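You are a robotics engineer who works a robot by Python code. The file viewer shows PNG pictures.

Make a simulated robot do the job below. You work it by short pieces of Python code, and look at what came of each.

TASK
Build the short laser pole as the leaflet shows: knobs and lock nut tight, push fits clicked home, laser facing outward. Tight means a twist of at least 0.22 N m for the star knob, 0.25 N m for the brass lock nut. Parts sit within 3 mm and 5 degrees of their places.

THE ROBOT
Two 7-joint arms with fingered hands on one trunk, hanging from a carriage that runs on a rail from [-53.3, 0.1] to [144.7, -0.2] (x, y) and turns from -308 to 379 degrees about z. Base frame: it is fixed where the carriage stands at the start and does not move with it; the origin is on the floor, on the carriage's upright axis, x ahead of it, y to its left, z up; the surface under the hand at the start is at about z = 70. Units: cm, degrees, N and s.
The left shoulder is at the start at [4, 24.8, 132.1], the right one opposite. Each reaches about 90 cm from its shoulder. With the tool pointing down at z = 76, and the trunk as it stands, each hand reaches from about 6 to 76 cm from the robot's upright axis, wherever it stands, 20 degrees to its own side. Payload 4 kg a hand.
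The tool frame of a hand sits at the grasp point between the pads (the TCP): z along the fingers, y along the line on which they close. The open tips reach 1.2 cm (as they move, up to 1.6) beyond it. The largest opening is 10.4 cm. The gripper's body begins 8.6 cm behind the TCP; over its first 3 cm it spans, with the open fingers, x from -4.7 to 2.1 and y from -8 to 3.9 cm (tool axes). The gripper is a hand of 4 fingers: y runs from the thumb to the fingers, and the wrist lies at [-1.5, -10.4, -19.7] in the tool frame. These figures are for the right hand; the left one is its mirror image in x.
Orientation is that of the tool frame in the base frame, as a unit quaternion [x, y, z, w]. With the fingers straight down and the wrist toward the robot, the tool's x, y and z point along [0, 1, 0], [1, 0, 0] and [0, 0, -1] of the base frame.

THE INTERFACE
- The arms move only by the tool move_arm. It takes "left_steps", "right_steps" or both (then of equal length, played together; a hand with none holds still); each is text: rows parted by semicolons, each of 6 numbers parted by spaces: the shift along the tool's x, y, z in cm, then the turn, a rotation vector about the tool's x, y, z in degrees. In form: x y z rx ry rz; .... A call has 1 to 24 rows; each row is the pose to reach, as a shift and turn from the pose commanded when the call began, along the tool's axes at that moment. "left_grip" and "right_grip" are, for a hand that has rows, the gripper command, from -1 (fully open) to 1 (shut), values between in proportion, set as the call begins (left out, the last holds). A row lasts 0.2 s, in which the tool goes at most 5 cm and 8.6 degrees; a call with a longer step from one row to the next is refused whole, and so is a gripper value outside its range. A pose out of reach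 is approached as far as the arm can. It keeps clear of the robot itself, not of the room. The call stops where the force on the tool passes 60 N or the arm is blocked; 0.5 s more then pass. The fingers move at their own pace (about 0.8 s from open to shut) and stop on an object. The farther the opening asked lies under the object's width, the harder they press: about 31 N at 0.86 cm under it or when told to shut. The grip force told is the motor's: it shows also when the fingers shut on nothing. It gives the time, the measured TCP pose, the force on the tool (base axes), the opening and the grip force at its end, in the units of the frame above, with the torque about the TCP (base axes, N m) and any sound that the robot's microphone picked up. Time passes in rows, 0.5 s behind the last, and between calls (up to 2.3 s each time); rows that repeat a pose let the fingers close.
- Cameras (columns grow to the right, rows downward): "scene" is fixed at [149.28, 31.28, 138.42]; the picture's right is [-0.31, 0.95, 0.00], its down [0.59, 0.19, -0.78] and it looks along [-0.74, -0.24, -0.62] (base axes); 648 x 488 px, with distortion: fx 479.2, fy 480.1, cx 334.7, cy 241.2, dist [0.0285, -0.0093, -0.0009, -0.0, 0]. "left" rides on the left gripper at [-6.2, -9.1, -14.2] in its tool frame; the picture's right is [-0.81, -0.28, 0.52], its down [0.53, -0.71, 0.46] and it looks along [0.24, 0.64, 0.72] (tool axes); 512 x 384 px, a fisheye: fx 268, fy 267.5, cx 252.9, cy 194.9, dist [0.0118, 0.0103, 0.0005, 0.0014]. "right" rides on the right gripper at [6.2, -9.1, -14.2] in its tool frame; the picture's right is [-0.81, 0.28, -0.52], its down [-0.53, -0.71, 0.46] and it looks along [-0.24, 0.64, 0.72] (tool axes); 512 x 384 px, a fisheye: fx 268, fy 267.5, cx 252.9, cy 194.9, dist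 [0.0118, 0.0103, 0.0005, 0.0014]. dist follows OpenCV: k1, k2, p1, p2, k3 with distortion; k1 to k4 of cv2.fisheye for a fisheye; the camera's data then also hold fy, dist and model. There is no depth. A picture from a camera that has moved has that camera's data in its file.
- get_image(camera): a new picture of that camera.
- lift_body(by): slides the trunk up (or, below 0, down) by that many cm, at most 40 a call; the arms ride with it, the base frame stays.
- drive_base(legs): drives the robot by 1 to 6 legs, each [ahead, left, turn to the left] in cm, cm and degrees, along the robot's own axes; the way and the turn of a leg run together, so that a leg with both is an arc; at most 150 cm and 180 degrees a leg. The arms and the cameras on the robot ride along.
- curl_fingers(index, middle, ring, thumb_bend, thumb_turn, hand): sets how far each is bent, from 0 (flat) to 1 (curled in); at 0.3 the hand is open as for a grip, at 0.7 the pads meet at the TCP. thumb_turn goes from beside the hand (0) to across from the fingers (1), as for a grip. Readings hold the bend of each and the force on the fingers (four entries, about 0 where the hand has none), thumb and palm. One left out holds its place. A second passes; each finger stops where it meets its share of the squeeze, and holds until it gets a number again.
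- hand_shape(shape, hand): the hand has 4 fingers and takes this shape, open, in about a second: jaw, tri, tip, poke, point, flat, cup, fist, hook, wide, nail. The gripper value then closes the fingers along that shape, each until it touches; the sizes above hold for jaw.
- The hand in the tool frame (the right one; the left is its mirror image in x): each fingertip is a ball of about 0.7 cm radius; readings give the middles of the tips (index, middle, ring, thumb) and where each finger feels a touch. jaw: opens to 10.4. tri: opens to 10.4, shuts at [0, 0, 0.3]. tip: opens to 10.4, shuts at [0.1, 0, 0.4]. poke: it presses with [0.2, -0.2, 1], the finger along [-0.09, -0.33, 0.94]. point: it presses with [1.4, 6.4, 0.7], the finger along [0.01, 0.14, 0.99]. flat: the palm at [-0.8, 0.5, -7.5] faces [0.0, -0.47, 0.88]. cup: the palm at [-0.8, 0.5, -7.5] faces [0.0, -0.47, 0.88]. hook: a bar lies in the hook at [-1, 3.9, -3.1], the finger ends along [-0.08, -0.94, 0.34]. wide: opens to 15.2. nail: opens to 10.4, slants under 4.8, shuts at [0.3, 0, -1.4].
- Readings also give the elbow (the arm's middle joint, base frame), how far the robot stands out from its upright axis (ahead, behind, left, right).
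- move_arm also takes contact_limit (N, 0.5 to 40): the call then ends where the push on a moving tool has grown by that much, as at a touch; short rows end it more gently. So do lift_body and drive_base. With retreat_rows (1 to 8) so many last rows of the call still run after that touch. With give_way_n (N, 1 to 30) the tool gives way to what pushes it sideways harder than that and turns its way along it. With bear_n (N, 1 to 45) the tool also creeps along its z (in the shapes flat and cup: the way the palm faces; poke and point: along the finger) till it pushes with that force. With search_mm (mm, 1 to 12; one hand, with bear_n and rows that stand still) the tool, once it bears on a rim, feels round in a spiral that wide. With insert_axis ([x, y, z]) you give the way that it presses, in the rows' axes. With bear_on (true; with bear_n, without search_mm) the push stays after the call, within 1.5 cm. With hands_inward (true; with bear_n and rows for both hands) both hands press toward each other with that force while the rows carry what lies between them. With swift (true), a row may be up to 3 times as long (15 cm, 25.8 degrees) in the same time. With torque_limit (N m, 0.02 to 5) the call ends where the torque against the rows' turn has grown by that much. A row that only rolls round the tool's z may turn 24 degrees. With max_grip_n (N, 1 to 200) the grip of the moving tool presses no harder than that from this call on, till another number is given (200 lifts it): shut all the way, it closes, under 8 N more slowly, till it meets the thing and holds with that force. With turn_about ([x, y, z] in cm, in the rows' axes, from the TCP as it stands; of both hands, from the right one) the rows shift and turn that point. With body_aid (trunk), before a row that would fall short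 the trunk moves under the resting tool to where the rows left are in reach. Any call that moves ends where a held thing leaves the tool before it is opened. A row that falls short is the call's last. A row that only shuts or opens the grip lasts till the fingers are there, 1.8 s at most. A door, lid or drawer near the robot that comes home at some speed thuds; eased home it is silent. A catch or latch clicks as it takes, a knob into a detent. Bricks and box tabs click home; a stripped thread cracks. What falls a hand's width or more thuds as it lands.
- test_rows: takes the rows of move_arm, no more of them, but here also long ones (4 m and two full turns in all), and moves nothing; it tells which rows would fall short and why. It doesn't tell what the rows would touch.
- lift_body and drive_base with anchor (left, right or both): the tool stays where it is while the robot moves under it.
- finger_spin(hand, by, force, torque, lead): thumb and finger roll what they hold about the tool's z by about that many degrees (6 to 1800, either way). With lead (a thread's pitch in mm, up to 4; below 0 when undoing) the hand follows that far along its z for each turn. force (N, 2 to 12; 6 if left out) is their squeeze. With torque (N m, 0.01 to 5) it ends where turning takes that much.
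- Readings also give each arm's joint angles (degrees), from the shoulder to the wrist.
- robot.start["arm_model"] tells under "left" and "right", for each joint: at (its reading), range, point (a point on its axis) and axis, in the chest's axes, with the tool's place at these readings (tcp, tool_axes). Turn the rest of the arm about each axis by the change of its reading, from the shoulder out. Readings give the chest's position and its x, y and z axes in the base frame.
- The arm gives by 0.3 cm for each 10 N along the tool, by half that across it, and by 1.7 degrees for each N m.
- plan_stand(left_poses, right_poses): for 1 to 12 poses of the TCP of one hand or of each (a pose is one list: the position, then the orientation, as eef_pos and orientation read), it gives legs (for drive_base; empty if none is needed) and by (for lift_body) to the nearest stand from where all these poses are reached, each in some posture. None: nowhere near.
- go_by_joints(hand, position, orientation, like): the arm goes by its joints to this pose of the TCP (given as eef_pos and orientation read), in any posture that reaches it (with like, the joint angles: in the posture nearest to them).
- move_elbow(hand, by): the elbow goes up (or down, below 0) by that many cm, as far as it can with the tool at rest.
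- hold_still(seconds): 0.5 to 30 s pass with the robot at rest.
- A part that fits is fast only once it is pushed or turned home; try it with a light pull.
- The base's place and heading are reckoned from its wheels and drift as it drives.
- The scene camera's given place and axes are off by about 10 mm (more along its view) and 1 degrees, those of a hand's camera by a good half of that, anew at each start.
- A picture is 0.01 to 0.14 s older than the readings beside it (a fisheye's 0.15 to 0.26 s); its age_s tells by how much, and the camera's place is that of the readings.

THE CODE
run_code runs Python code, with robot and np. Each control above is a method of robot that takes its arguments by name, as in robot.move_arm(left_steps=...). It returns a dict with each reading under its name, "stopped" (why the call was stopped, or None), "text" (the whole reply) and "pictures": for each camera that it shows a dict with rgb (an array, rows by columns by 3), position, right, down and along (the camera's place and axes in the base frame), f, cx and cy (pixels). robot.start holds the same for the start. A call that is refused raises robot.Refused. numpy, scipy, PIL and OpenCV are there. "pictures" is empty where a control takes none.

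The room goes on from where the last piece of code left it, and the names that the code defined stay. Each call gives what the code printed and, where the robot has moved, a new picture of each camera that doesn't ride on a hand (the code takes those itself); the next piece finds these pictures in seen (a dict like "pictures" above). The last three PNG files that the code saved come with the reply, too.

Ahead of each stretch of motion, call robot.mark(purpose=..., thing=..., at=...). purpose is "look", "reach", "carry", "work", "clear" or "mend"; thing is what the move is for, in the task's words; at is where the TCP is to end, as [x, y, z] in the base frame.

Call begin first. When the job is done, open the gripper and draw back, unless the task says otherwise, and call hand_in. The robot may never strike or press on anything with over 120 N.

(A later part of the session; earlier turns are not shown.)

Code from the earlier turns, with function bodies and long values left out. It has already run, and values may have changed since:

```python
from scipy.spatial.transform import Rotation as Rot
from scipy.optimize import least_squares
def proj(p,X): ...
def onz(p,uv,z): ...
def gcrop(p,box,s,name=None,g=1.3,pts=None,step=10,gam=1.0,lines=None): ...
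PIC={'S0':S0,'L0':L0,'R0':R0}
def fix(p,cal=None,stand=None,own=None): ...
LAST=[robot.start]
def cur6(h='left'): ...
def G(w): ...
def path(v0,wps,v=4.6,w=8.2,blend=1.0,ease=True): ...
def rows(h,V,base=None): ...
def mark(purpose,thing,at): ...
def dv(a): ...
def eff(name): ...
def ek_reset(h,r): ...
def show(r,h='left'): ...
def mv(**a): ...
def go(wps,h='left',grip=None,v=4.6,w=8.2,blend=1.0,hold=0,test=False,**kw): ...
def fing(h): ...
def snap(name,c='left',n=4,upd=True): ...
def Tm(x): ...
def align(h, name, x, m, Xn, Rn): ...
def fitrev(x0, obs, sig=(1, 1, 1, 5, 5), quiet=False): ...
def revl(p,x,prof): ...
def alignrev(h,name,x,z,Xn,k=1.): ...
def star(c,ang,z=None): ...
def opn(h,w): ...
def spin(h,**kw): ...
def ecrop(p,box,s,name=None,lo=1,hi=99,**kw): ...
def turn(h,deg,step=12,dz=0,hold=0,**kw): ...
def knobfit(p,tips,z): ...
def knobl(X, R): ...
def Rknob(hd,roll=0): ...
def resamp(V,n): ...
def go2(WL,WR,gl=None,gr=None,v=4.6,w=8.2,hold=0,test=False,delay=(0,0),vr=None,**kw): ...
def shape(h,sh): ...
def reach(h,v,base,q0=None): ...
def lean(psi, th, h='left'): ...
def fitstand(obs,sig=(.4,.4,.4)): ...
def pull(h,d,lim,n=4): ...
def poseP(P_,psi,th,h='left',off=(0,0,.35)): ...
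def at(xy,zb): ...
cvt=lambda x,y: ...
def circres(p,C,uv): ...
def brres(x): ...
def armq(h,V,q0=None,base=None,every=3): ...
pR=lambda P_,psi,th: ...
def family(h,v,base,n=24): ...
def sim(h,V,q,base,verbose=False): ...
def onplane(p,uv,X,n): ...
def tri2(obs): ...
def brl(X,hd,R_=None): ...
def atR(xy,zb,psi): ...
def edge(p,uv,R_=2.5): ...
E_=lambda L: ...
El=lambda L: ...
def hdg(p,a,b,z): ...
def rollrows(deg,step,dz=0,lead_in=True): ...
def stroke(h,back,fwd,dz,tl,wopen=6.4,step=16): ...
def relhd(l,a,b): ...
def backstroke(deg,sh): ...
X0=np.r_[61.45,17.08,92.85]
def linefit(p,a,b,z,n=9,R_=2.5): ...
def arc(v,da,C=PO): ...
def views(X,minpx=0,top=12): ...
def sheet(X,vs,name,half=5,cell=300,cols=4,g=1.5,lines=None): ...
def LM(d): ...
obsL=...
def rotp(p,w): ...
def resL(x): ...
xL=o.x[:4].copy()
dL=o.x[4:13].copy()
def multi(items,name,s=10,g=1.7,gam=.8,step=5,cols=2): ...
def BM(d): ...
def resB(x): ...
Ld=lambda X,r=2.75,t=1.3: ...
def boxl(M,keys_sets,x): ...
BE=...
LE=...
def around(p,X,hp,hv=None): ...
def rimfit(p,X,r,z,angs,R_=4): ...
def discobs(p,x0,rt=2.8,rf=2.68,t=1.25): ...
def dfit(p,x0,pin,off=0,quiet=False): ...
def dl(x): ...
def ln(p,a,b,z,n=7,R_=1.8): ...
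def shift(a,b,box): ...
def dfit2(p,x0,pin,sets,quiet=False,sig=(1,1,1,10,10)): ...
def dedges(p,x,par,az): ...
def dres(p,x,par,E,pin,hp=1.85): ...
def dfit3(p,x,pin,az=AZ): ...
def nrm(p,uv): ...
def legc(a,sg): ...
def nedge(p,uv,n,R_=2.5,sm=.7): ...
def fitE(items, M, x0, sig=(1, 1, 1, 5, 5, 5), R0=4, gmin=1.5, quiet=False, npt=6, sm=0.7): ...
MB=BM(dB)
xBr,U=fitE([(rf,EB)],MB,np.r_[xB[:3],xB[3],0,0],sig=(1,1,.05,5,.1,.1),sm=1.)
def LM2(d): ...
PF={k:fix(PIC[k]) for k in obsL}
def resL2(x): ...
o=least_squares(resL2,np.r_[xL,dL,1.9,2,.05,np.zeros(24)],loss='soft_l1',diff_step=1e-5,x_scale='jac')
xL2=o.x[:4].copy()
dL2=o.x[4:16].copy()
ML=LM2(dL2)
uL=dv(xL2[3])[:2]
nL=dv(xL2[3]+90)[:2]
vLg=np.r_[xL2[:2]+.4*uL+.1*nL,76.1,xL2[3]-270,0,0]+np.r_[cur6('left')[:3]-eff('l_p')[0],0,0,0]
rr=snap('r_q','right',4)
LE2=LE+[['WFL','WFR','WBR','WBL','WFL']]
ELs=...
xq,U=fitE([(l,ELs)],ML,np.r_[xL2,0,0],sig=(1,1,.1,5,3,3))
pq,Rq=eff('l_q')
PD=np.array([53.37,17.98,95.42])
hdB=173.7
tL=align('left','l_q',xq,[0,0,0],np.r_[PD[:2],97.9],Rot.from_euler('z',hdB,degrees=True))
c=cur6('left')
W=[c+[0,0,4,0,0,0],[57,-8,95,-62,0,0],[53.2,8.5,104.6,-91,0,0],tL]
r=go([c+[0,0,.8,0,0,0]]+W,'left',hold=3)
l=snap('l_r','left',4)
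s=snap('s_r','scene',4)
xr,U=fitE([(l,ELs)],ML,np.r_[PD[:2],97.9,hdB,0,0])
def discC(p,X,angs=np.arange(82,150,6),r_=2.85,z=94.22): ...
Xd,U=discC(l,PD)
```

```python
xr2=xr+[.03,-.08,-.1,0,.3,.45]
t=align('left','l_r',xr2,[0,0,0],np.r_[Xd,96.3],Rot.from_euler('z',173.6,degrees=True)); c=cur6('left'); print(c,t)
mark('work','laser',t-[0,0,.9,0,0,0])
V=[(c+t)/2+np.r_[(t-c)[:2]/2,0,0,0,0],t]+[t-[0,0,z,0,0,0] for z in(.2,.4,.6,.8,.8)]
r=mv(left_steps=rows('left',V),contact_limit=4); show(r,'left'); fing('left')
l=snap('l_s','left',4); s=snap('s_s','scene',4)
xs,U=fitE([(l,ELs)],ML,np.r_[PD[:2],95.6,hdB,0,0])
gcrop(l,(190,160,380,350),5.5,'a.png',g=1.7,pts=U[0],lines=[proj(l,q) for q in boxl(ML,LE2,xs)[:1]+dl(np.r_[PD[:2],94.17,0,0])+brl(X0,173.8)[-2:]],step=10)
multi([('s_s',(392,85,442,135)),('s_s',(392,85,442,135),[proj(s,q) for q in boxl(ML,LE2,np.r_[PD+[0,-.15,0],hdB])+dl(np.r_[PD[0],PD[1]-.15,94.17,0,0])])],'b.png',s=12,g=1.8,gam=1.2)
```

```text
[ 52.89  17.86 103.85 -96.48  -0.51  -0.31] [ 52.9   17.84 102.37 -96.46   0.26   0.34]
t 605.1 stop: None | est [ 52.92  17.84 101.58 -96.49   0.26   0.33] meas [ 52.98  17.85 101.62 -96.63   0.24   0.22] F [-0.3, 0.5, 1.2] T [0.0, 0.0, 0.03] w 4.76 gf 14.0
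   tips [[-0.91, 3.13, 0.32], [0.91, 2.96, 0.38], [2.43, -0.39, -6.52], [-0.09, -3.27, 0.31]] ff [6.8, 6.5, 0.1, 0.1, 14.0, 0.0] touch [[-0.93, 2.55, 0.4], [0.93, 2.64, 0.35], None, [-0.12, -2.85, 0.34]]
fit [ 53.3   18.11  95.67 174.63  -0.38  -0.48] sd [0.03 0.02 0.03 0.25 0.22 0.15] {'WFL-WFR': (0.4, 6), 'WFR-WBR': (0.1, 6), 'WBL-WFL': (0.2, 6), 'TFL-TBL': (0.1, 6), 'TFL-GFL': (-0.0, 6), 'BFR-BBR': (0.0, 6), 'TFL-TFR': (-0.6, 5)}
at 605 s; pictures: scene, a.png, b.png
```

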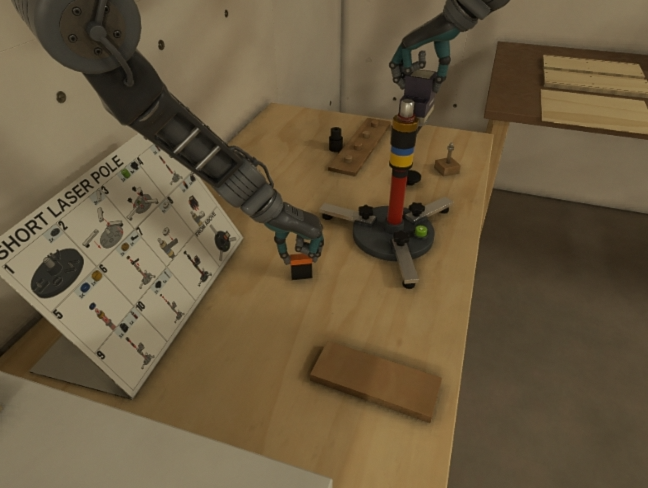

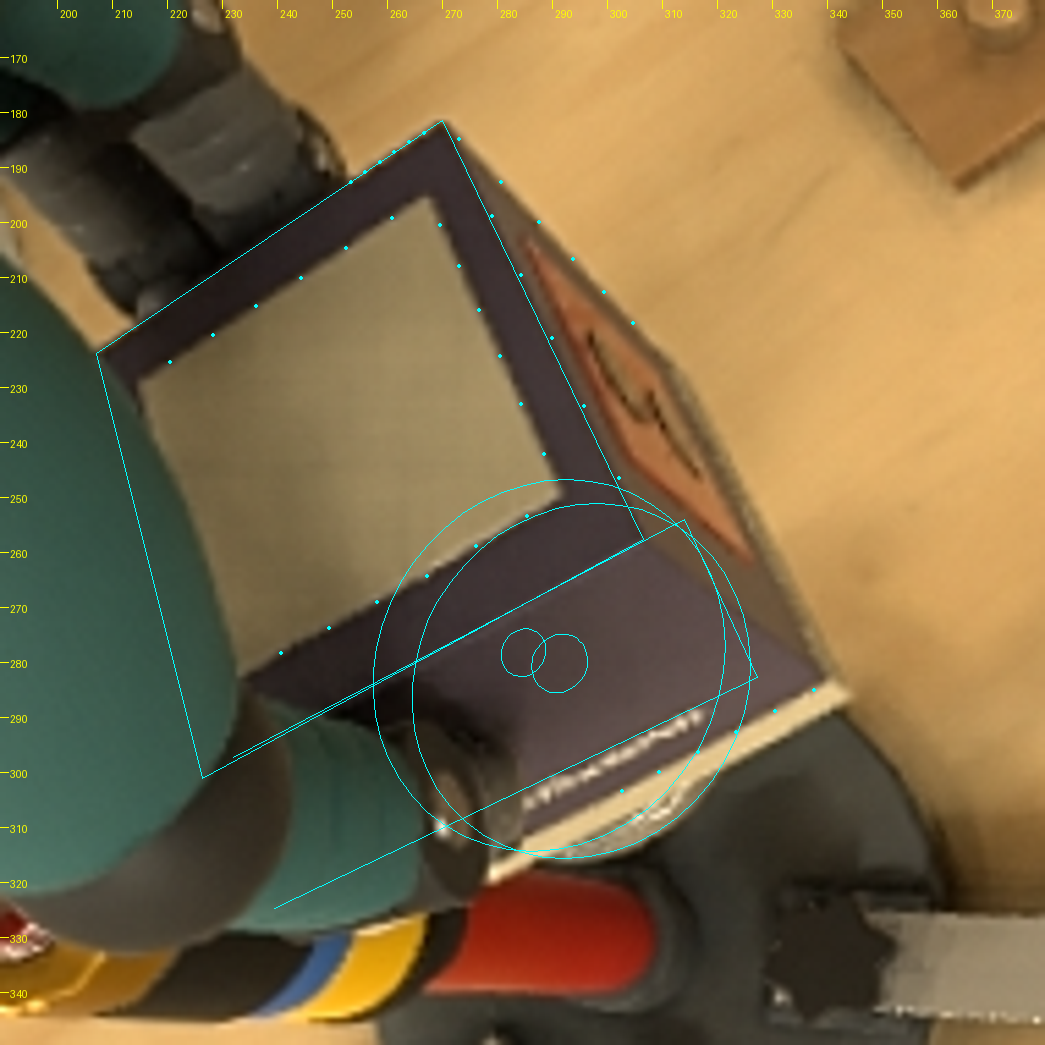

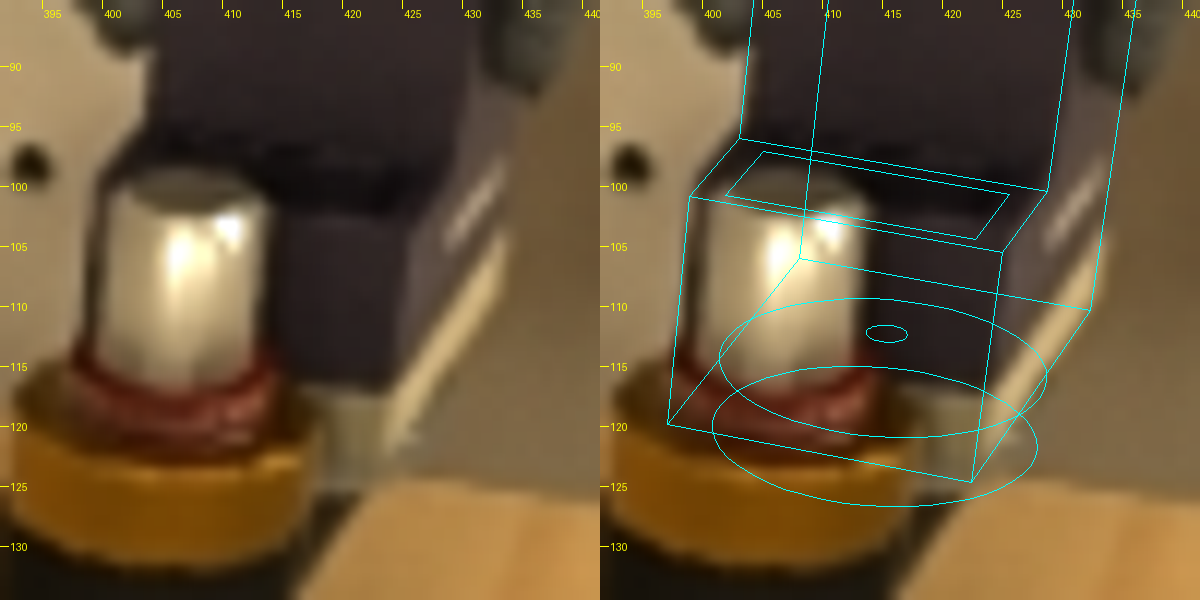

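```python
c=cur6('left'); t=arc(c,-.9,Xd)
V=[t-[0,0,z,0,0,0] for z in(0.05,.2,.35,.5,.5)]
r=mv(left_steps=rows('left',V),contact_limit=11); show(r,'left'); fing('left')
l=snap('l_t','left',4); s=snap('s_t','scene',4)
xt,U=fitE([(l,ELs)],ML,np.r_[PD[:2],95.4,hdB,0,0]); print('legC',linefit(l,(356,326),(400,328),72.6))
multi([('s_t',(392,85,442,135)),('s_t',(392,85,442,135),[proj(s,q) for q in boxl(ML,LE2,np.r_[PD+[0,-.1,0],hdB])+dl(np.r_[PD[0],PD[1]-.1,94.17,0,0])])],'b.png',s=12,g=1.8,gam=1.2)
```

```text
t 606.3 stop: None | est [ 52.92  17.87 101.17 -97.38   0.27   0.32] meas [ 52.89  17.87 101.41 -97.32   0.02   0.34] F [-1.3, 1.0, 10.0] T [-0.02, 0.04, 0.07] w 4.74 gf 14.2
    {'heard': 'snap'}
   tips [[-0.93, 2.96, 0.41], [0.85, 3.01, 0.35], [2.43, -0.39, -6.52], [0.01, -3.32, 0.25]] ff [7.1, 7.0, 0.0, 0.0, 14.6, 0.1] touch [[-0.92, 2.58, 0.4], [0.92, 2.55, 0.33], None, [-0.04, -2.95, 0.29]]
   filter reset 36 [-0.13  0.17  0.46] [-0.09 -0.17  0.22]
fit [ 53.19  18.3   95.78 173.54  -0.06  -0.35] sd [0.03 0.02 0.03 0.24 0.22 0.15] {'WFL-WFR': (0.4, 6), 'WFR-WBR': (0.1, 6), 'WBL-WFL': (0.1, 6), 'TFL-TBL': (0.1, 6), 'TFL-GFL': (-0.0, 6), 'BFR-BBR': (0.0, 6), 'TFL-TFR': (-0.5, 5)}
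legC (143.39, 1.33, 0.014)
at 606 s; pictures: scene, b.png
```

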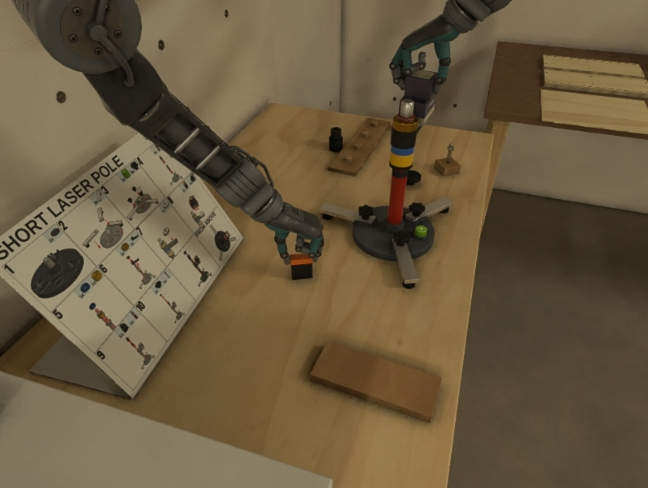

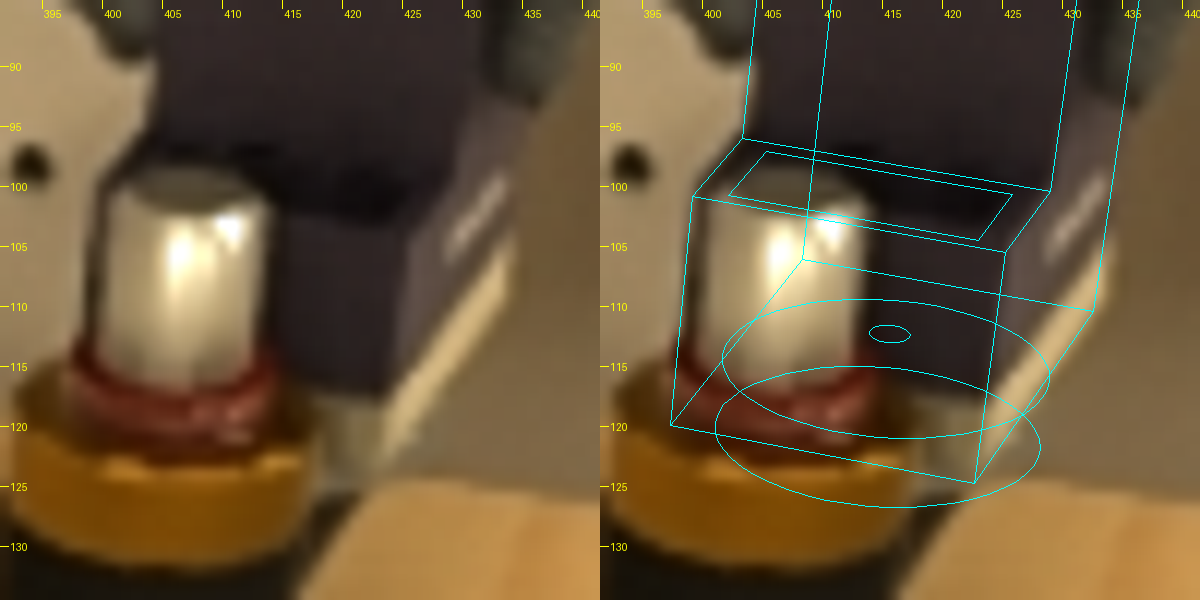

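```python
r=pull('left',.65,16,n=3); fing('left')
for nm,X,hf,fn in(('tube',[9,11,75.5],8,'a.png'),('cap',[27,-7.5,73.5],6,'b.png')):
    vs=views(X,top=15); print(nm,[(v[0],v[1]) for v in vs]); sheet(X,vs,fn,half=hf,cols=5,cell=270,g=1.7)
```

```text
filter reset 34 [ 0.22 -0.15 -0.64] [-0.15  0.2  -0.16]
t 607.2 stop: None | est [ 53.01  17.89 101.64 -97.32   0.02   0.34] meas [ 53.01  17.89 101.64 -97.32   0.02   0.34] F [0.1, 0.1, -4.1] T [-0.03, 0.02, 0.06] w 4.74 gf 13.8
   tips [[-0.93, 2.96, 0.41], [0.85, 3.01, 0.35], [2.43, -0.39, -6.52], [0.01, -3.32, 0.25]] ff [6.9, 6.5, 0.0, 0.1, 13.4, 0.1] touch [[-0.94, 2.57, 0.32], [0.9, 2.53, 0.3], None, [-0.01, -2.89, 0.32]]
tube [(np.float64(4.8), 'R6'), (np.float64(4.7), 'R5'), (np.float64(4.7), 'R7'), (np.float64(4.7), 'R8'), (np.float64(4.4), 'L28'), (np.float64(4.4), 'L29'), (np.float64(4.3), 'L27'), (np.float64(4.2), 'r_e'), (np.float64(4.0), 'r_d'), (np.float64(3.8), 'R96'), (np.float64(3.6), 'R94'), (np.float64(3.6), 'R95'), (np.float64(3.5), 'R93'), (np.float64(3.4), 'r_b'), (np.float64(3.4), 'r_c')]
cap [(np.float64(6.3), 'R0'), (np.float64(5.7), 'L29'), (np.float64(5.6), 'L27'), (np.float64(5.6), 'L28'), (np.float64(5.5), 'l_e'), (np.float64(5.4), 'l_c'), (np.float64(5.3), 'L50'), (np.float64(5.3), 'l_b'), (np.float64(5.3), 'l_l'), (np.float64(5.2), 'R6'), (np.float64(5.2), 'R7'), (np.float64(5.2), 'R8'), (np.float64(5.2), 'L48'), (np.float64(5.1), 'R5'), (np.float64(5.1), 'l_n')]
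at 607 s; pictures: scene, a.png, b.png
```

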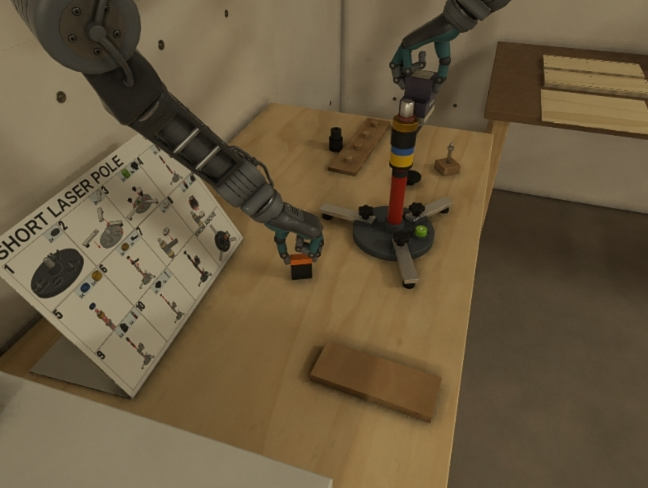

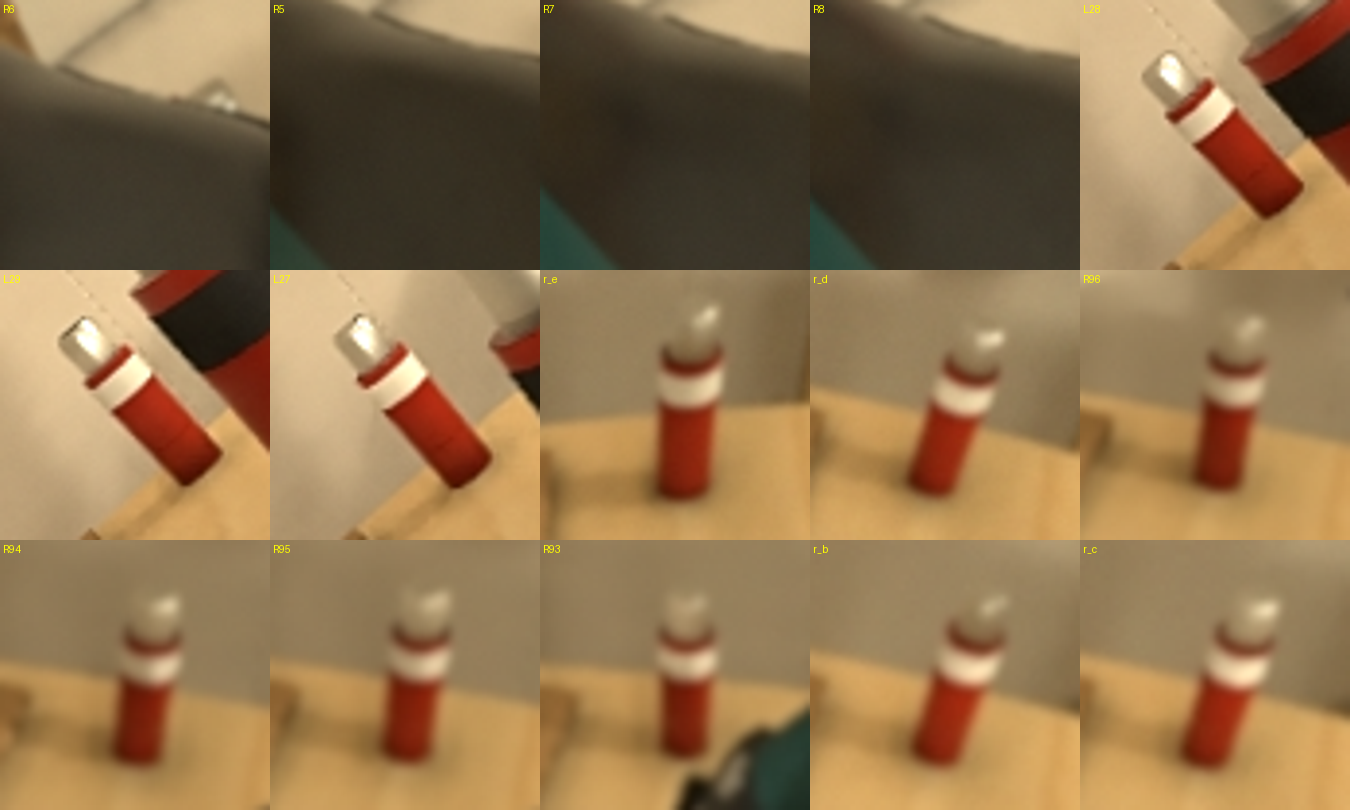

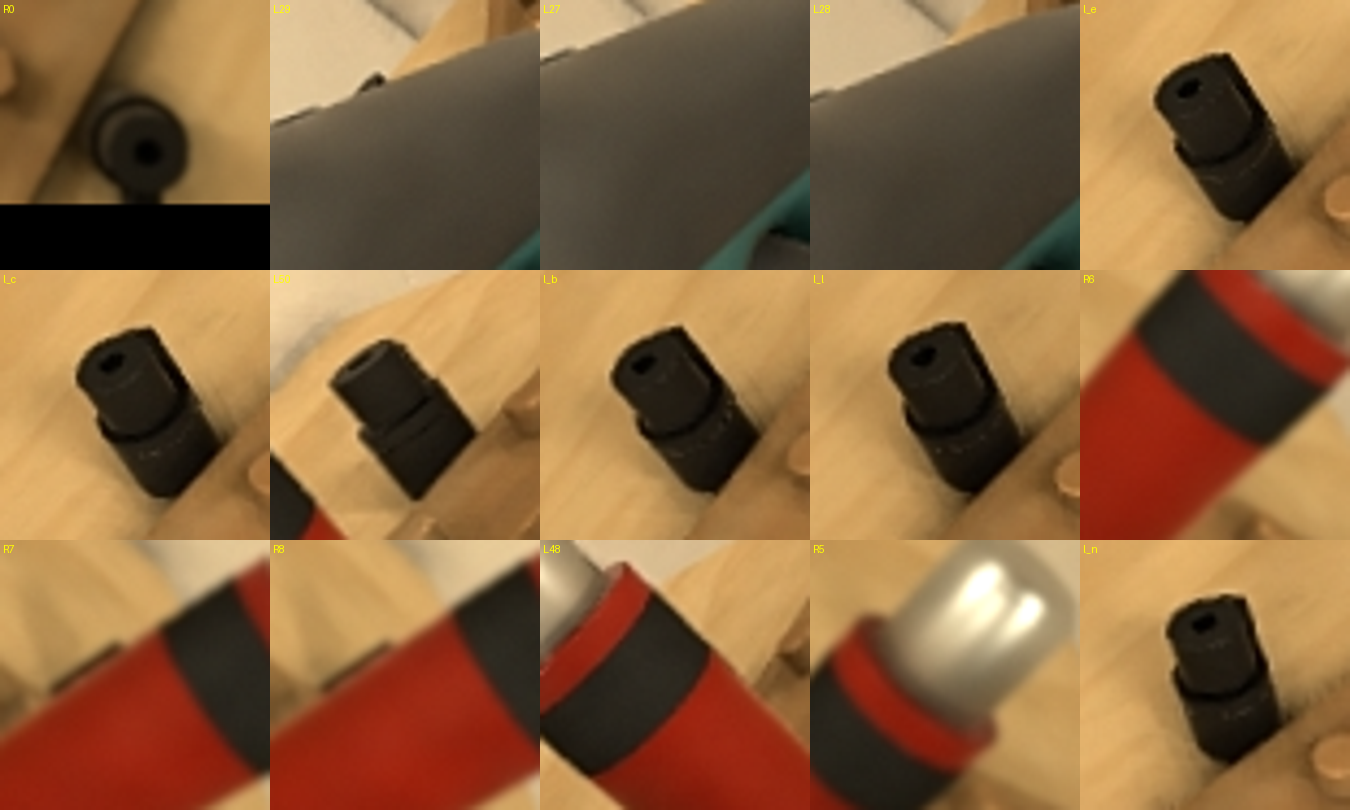

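```python
multi([('L28',around(fix(PIC['L28']),[9,11,75.5],32)),('L27',around(fix(PIC['L27']),[9,11,75.5],32)),('s_f',(395,80,440,150)),('l_a',(470,40,512,110))],'a.png',s=9,g=1.5,gam=1)
EB2=[('tNW','tNE'),('tNE','tSE',.1,.8),('mNW','mSW'),('bSW','bSE',.1,.8),('bNW','mNW'),('tNW','tSW')]
rq=fix(PIC['r_q']); xBq,U=fitE([(rq,EB2)],MB,xBr+[0,-.2,0,0,0,0],sig=(1,1,.05,5,.5,.5),sm=1.)
gcrop(rq,(180,190,300,310),8,'b.png',g=1.9,pts=U[0],lines=[proj(rq,q) for q in boxl(MB,BE,xBq)],step=5)
xLp=np.r_[53.35,17.98,95.42,173.55,0,0]
def pocket(x,du=0,z=3.99): return x[:3]+Tm(x).apply([(dL2[6]+dL2[7])/2+du,0,z])
tB=align('right','r_q',xBq,[0,0,0],pocket(xLp,-.6,5.3),Rot.from_euler('z',xLp[3]-90,degrees=True)); print(tB)
c=cur6('right'); WR=[c+[0,0,1,0,0,0],c+[0,0,6,0,0,0],[68,5,103,98,0,0],[56.3,10,107.3,85,0,0],tB+[0,0,1,0,0,0],tB]
c=cur6('left'); WL=[c+[-1.5,.15,1.5,0,0,0],[45,18.5,105,-96,0,0],[22,14,95,-90,0,0],[9.3,11,86,-85,0,0]]
go2(WL,WR,test=True,delay=(0,2)); armq('left',path(cur6('left'),WL+[[9.3,11,77.5,-85,0,0]]),every=3); armq('right',path(cur6('right'),WR+[tB-[0,0,4.3,0,0,0]]),every=3)
```

```text
fit [ 80.81   2.29  70.09 116.03  -0.06  -0.35] sd [0.02 0.03 0.06 0.43 0.43 0.39] {'tNW-tNE': (-0.0, 6), 'tNE-tSE': (-0.3, 6), 'mNW-mSW': (-0.0, 6), 'bSW-bSE': (0.0, 6), 'bNW-mNW': (-0.0, 6), 'tNW-tSW': (0.5, 5)}
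[ 56.61  17.88 105.52  83.46  -0.08   0.21]
15 rows: left hand would fall short: row 11, 12, 13, 14, 15 (row 11: joint 7 at its end (1 is at the shoulder); short by 1.1 cm and 0.0 degrees; another posture of the arm reaches the last pose; with body_aid the robot looks for a place from which the rows are in reach)
[ 51.  18. 103. -97.   0.   0.] q [  49.   49.  -99.  121.   80.  -85. -111.] err 0.0 el [ 21.  22. 135.]
[ 38.  17. 102. -94.   0.   0.] q [  44.   70.  -96.  124.   78.  -81. -127.] err 0.0 el [ 14.  14. 141.]
[ 26.  15.  97. -91.   0.   0.] q [  32.   80.  -91.  112.   78.  -71. -146.] err 0.0 el [ 12.   9. 144.]
[ 15.  12.  90. -87.   0.   0.] q [  20.   78.  -86.   89.   86.  -61. -165.] err 0.0 el [ 12.   9. 142.]
[ 12.  12.  88. -86.   0.   0.] q [  17.   75.  -84.   79.   89.  -59. -171.] err 0.8 el [ 13.   9. 140.]
[ 10.  11.  84. -85.   0.   0.] q [  12.   68.  -80.   66.   91.  -59. -171.] err 3.8 el [ 14.   9. 136.]
[  9.  11.  79. -85.   0.   0.] q [  10.   58.  -75.   51.   91.  -59. -171.] err 6.4 el [ 18.   9. 131.]
[  9.  11.  78. -85.   0.   0.] q [   9.   52.  -72.   42.   90.  -60. -171.] err 7.9 el [ 20.   9. 129.]
[ 81.   3.  77. 116.   0.  -0.] q [-33.  31. -55.  82. -82. -30. 101.] err 0.0 el [107. -11. 126.]
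[ 76.   4.  90. 109.   0.  -0.] q [-34.  38. -66. 109. -61. -52.  83.] err 0.0 el [110. -11. 128.]
[ 68.   5. 102.  99.   0.  -0.] q [-32.  29. -77. 123. -60. -76.  73.] err 0.0 el [106. -12. 125.]
[ 57.  11. 107.  86.  -0.   0.] q [-31.   2. -76. 113. -65. -87.  68.] err 0.0 el [ 91. -13. 123.]
[ 57.  18. 101.  83.  -0.   0.] q [-23.  -2. -68. 103. -56. -82.  70.] err 0.0 el [ 89.  -8. 121.]
at 607 s; pictures: scene, a.png, b.png
```

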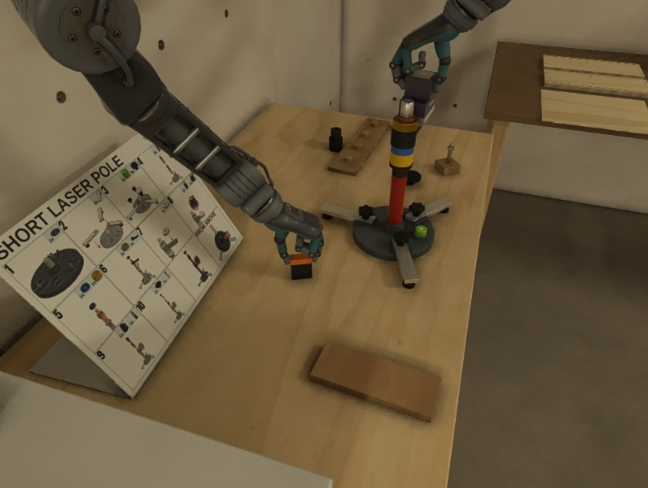

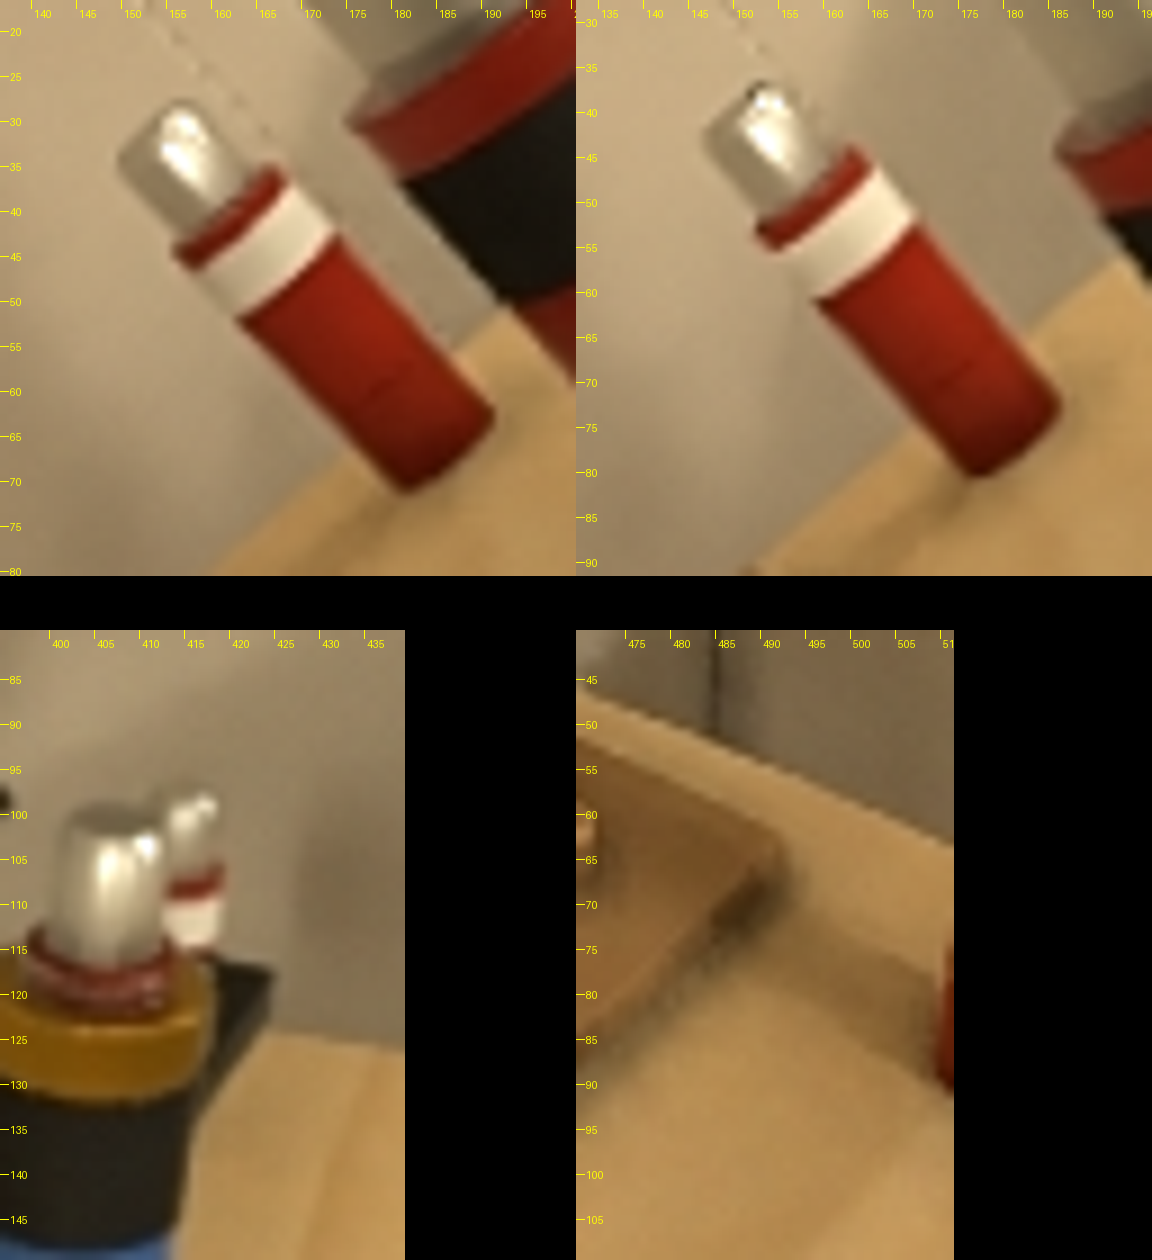

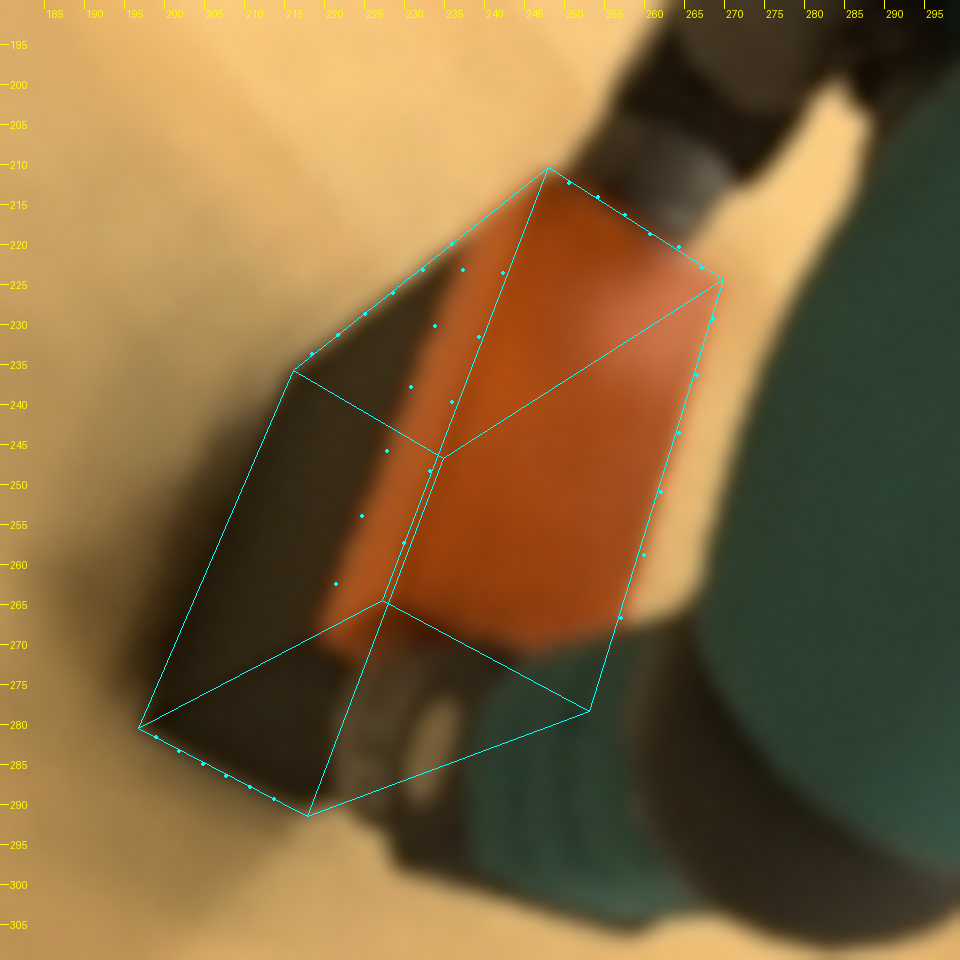

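```python
L28,L27,sf=fix(PIC['L28']),fix(PIC['L27']),fix(PIC['s_f'])
print(onz(L28,np.array([[185.8,66.5]]),70),onz(L27,np.array([[181.2,75.8]]),70))
re_=fix(PIC['r_e']); 
for z in(80.5,81,81.5): print(z,onz(L28,np.array([[152.7,30.5]]),z),onz(sf,np.array([[415.7,98.3]]),z))
c=cur6('left')
for ps in(-50,-30):
    WL=[c+[-1.5,.15,1.5,0,0,0],[45,18.5,105,-92,0,0],[22,14,95,ps-18,0,0],[9.3,11,86,ps,0,0]]
    go2(WL+[[9.3,11,77.5,ps,0,0]],WR,test=True,delay=(0,2)); armq('left',path(cur6('left'),WL+[[9.3,11,77.5,ps,0,0]]),every=3)
```

```text
[ 8.83 11.22 70.  ] [ 8.23 11.47 70.  ]
80.5 [ 1.94 11.33 80.5 ] [ 8.32 11.52 80.5 ]
81 [ 6.82 11.23 81.  ] [ 9.54 11.68 81.  ]
81.5 [11.69 11.13 81.5 ] [10.76 11.84 81.5 ]
15 rows: left hand would fall short: row 13, 14, 15 (row 13: joint 7 at its end (1 is at the shoulder); short by 4.5 cm and 1.0 degrees; the last pose is in reach with the trunk moved by -10.0 cm; with body_aid the robot looks for a place from which the rows are in reach)
[ 51.  18. 103. -96.   0.   0.] q [  49.   49.  -99.  122.   80.  -84. -110.] err 0.0 el [ 21.  22. 135.]
[ 38.  17. 102. -85.   0.   0.] q [  42.   73.  -93.  123.   81.  -77. -124.] err 0.0 el [ 13.  13. 141.]
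[ 26.  15.  97. -73.   0.   0.] q [  28.   83.  -87.  109.   89.  -64. -141.] err 0.0 el [ 12.   8. 145.]
[ 15.  12.  90. -58.   0.   0.] q [  13.   79.  -79.   82.  108.  -58. -162.] err 0.0 el [ 12.   8. 142.]
[ 10.  11.  84. -50.   0.   0.] q [  -1.   63.  -57.   53.  109.  -66. -171.] err 1.5 el [ 15.   6. 134.]
[  9.  11.  79. -50.   0.   0.] q [   2.   49.  -46.   31.   98.  -71. -171.] err 5.0 el [ 20.   8. 128.]
[  9.  11.  78. -50.   0.   0.] q [   9.   40.  -44.   14.   92.  -72. -171.] err 8.5 el [ 24.  11. 126.]
15 rows: left hand would fall short: row 13, 14, 15 (row 13: joint 7 at its end (1 is at the shoulder); short by 1.8 cm and 0.0 degrees; the last pose is in reach with the trunk moved by -10.0 cm; with body_aid the robot looks for a place from which the rows are in reach)
[ 51.  18. 103. -96.   0.   0.] q [  49.   49.  -99.  122.   80.  -84. -110.] err 0.0 el [ 21.  22. 135.]
[ 38.  17. 102. -79.   0.   0.] q [  41.   74.  -92.  123.   84.  -74. -121.] err 0.0 el [ 13.  13. 142.]
[ 26.  15.  97. -56.   0.   0.] q [  25.   85.  -85.  107.  100.  -57. -137.] err 0.0 el [ 11.   8. 146.]
[ 15.  12.  90. -38.   0.   0.] q [   7.   80.  -75.   79.  125.  -54. -160.] err 0.0 el [ 12.   7. 142.]
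[  9.  11.  79. -30.   0.   0.] q [   6.   44.  -41.   15.  106.  -75. -171.] err 4.4 el [ 22.  10. 126.]
[  9.  11.  78. -30.   0.   0.] q [  12.   38.  -36.    3.   97.  -75. -171.] err 7.8 el [ 25.  13. 125.]
at 607 s; pictures: scene
```

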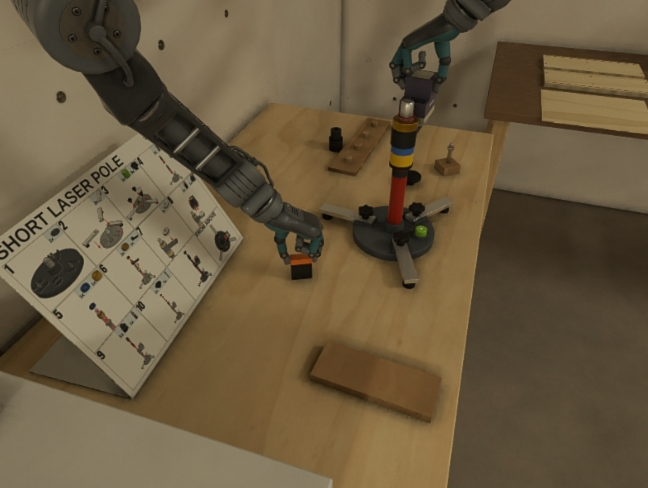

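```python
XT=np.array([8.9,11.4,70.]); r=LAST[0]; base=[r['chest position'][0],r['robot x, y, heading'][2],r['chest position'][2]]; print(base)
for ps in(-120,-90,-60,-30,0,30,60,90,120):
    F=family('left',[8.9,11.4,77.3,ps,0,0],base,14); F=sorted(F,key=lambda a:-a[1])[:2]; print(ps,[(f[0].astype(int).tolist(),f[1],f[2].tolist()) for f in F])
print('pole')
for ps in(-90,-60,-30,0,30,60,90):
    F=family('left',[61.45,17.1,109.5,ps,0,0],base,14); F=sorted(F,key=lambda a:-a[1])[:2]; print(ps,[(f[0].astype(int).tolist(),f[1],f[2].tolist()) for f in F])
```

```text
[68.01, 89.0, 150.91]
-120 [([-6, 51, -48, 56, -133, 62, -17], 31, [19.0, 5.0, 129.0]), ([-1, 2, 59, 56, 141, 65, -68], 23, [39.0, 5.0, 119.0])]
-90 [([-4, 44, -32, 41, -123, 70, -16], 39, [22.0, 6.0, 126.0]), ([-5, 42, -27, 41, -127, 71, -17], 37, [22.0, 5.0, 126.0])]
-60 []
-30 []
0 []
30 []
60 [([5, 29, 123, 20, 2, -73, -145], 18, [25.0, 5.0, 124.0]), ([-11, 30, 46, 20, -97, 64, 46], 18, [25.0, 1.0, 124.0])]
90 [([-24, 18, 44, 45, 94, -46, -106], 41, [31.0, -6.0, 123.0]), ([-21, 15, 54, 45, -97, 50, 74], 38, [32.0, -4.0, 122.0])]
120 [([-33, 15, 32, 59, 99, -18, -74], 33, [33.0, -10.0, 124.0]), ([-27, 9, 46, 59, 83, -26, -74], 32, [36.0, -8.0, 122.0])]
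pole
-90 [([50, 34, -93, 124, 86, -87, -90], 20, [28.0, 27.0, 133.0]), ([62, 33, -104, 124, -89, 78, 91], 20, [29.0, 30.0, 137.0])]
-60 [([11, 37, -56, 130, -113, 96, 103], 14, [26.0, 12.0, 124.0]), ([50, 45, -93, 130, -98, 69, 110], 14, [23.0, 24.0, 135.0])]
-30 [([-20, 24, -29, 137, 47, -98, -71], 7, [31.0, -3.0, 122.0]), ([-6, 40, -42, 137, -124, 84, 120], 7, [24.0, 4.0, 125.0])]
0 []
30 []
60 []
90 [([32, 36, -111, 143, 163, 110, -78], 1, [27.0, 19.0, 127.0]), ([53, 26, -126, 143, -1, -113, 122], 1, [32.0, 28.0, 131.0])]
at 607 s; pictures: none, as the robot has not moved
```

```python
c=cur6('left'); WL=[c+[-1.5,.15,1.5,0,0,0],[45,18.5,105,-94,0,0],[32,13,95,-80,0,0],[27,11.4,87,-70,0,0]]
go2(WL,WR,test=True,delay=(0,1))
mark('clear','laser',WL[-1])
r=opn('left',7.4); ek_reset('left',r)
mark('carry','battery',tB-[0,0,4,0,0,0])
r=go2(WL,WR,delay=(0,1),hold=3); fing('right')
rr=snap('r_u','right',4); s=snap('s_u','scene',3)
xBu0=np.r_[pocket(xLp,-.6,5.3),xLp[3]-90,0,0]
gcrop(rr,(130,170,320,350),5.5,'b.png',g=2.3,gam=.8,lines=[proj(rr,q) for q in boxl(MB,BE,xBu0)[:2]+boxl(ML,LE2,xLp)],step=10)
gcrop(rr,(130,170,320,350),5.5,'a.png',g=2.3,gam=.8,step=10)
```

```text
14 rows: every row is in reach
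t 608.5 stop: None | est [ 53.01  17.89 101.67 -97.32   0.02   0.28] meas [ 53.01  17.88 101.69 -97.32   0.01   0.23] F [-0.42, -0.01, -1.04] T [0.02, 0.01, 0.03] w 7.63 gf 0.1
t 610.6 stop: stopped in row 9 (right hand): the held thing left the tool; the commanded pose is now the measured one | est [ 30.62  12.64  92.63 -77.24  -0.1   -0.13] meas [ 30.62  12.64  92.63 -77.24  -0.1   -0.13] F [0.9, -0.8, 1.1] T [0.06, -0.02, -0.01] w 7.57 gf 0.0
    {'heard': 'thud', 'stopped in row 9 (right hand)': 'the held thing left the tool; the commanded pose is now the measured one'}
t 610.6 stop: stopped in row 9 (right hand): the held thing left the tool; the commanded pose is now the measured one | est [ 72.45   4.19  95.55 103.69  -0.37   0.19] meas [ 72.45   4.19  95.55 103.69  -0.37   0.19] F [-0.4, 0.2, 0.3] T [0.04, -0.03, 0.01] w 0.64 gf 0.2
    {'heard': 'thud', 'stopped in row 9 (right hand)': 'the held thing left the tool; the commanded pose is now the measured one'}
   tips [[0.19, 1.08, 0.38], [-0.92, -0.4, -4.66], [-2.49, -0.74, -5.63], [-0.01, -1.29, 0.35]] ff [0.0, 0.0, 0.1, 0.1, 0.1, 0.0] touch None
at 611 s; pictures: scene, b.png, a.png
```

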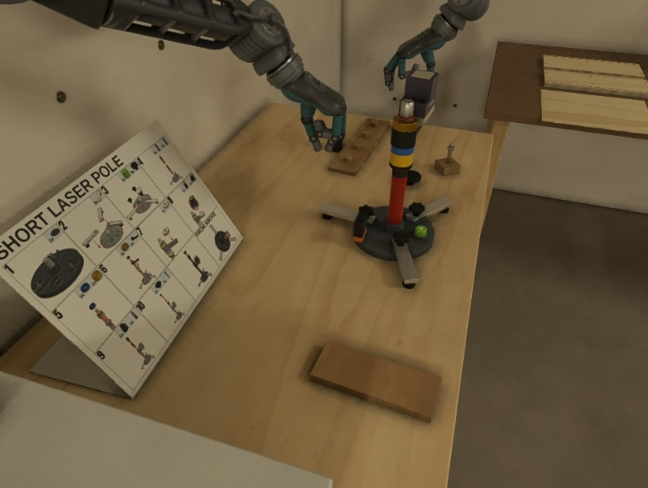

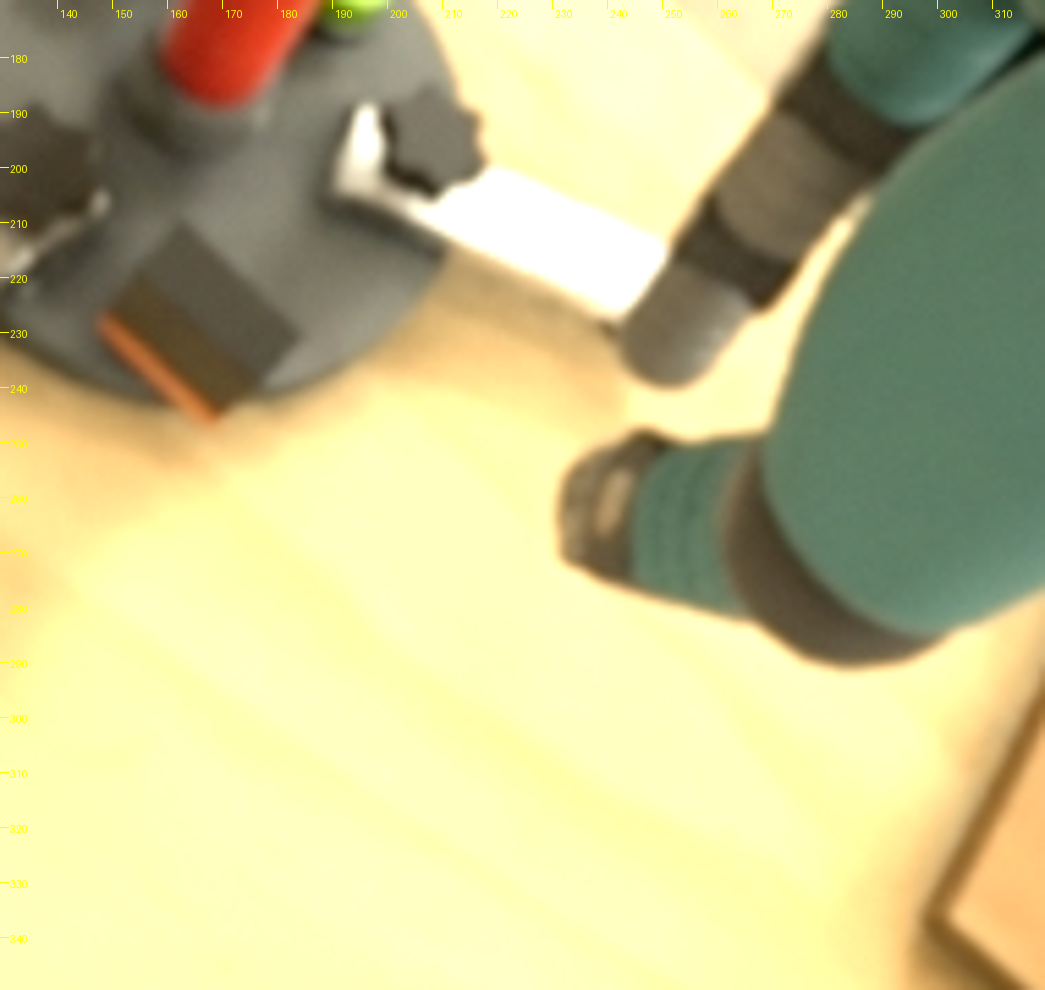

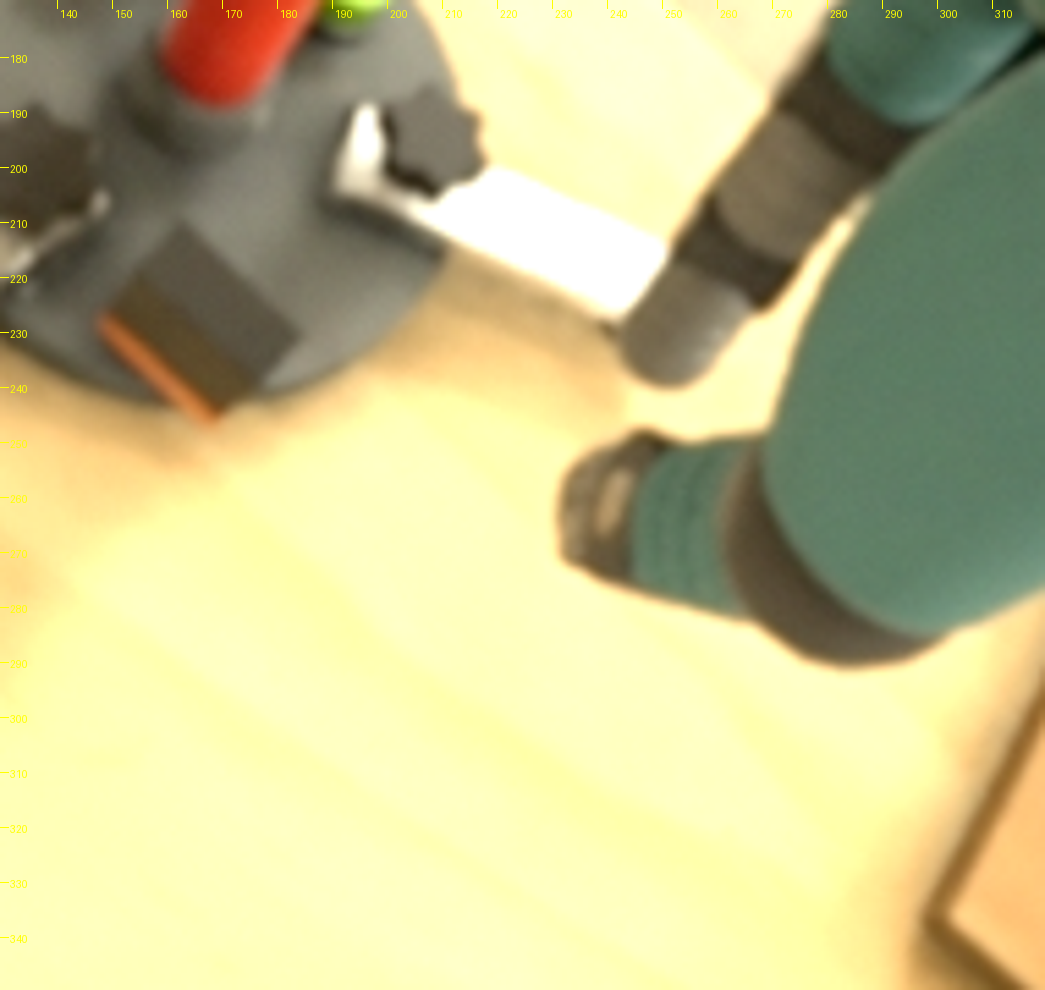

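```python
l=snap('l_u','left',4); rr=snap('r_u','right',6); s=snap('s_u','scene',6)
gcrop(s,(315,185,455,295),8,'a.png',g=1.9,gam=.9,step=10)
gcrop(rr,(110,170,230,270),10,'b.png',g=1.5,gam=.9,step=10)
gcrop(l,(0,0,512,384),2,'c.png',g=1.5,step=0)
st=fix(PIC['s_t'])
for nm,b in(('nut',(388,123,418,142)),('hubR',(405,205,440,260)),('legA',(395,260,425,292)),('legB',(318,200,350,225))): print(nm,shift(st,s,b))
```

```text
nut [-0.02  0.06]
hubR [-0.03  0.04]
legA [-0.03 -0.01]
legB [ 0.02 -0.07]
at 611 s; pictures: a.png, b.png, c.png
```

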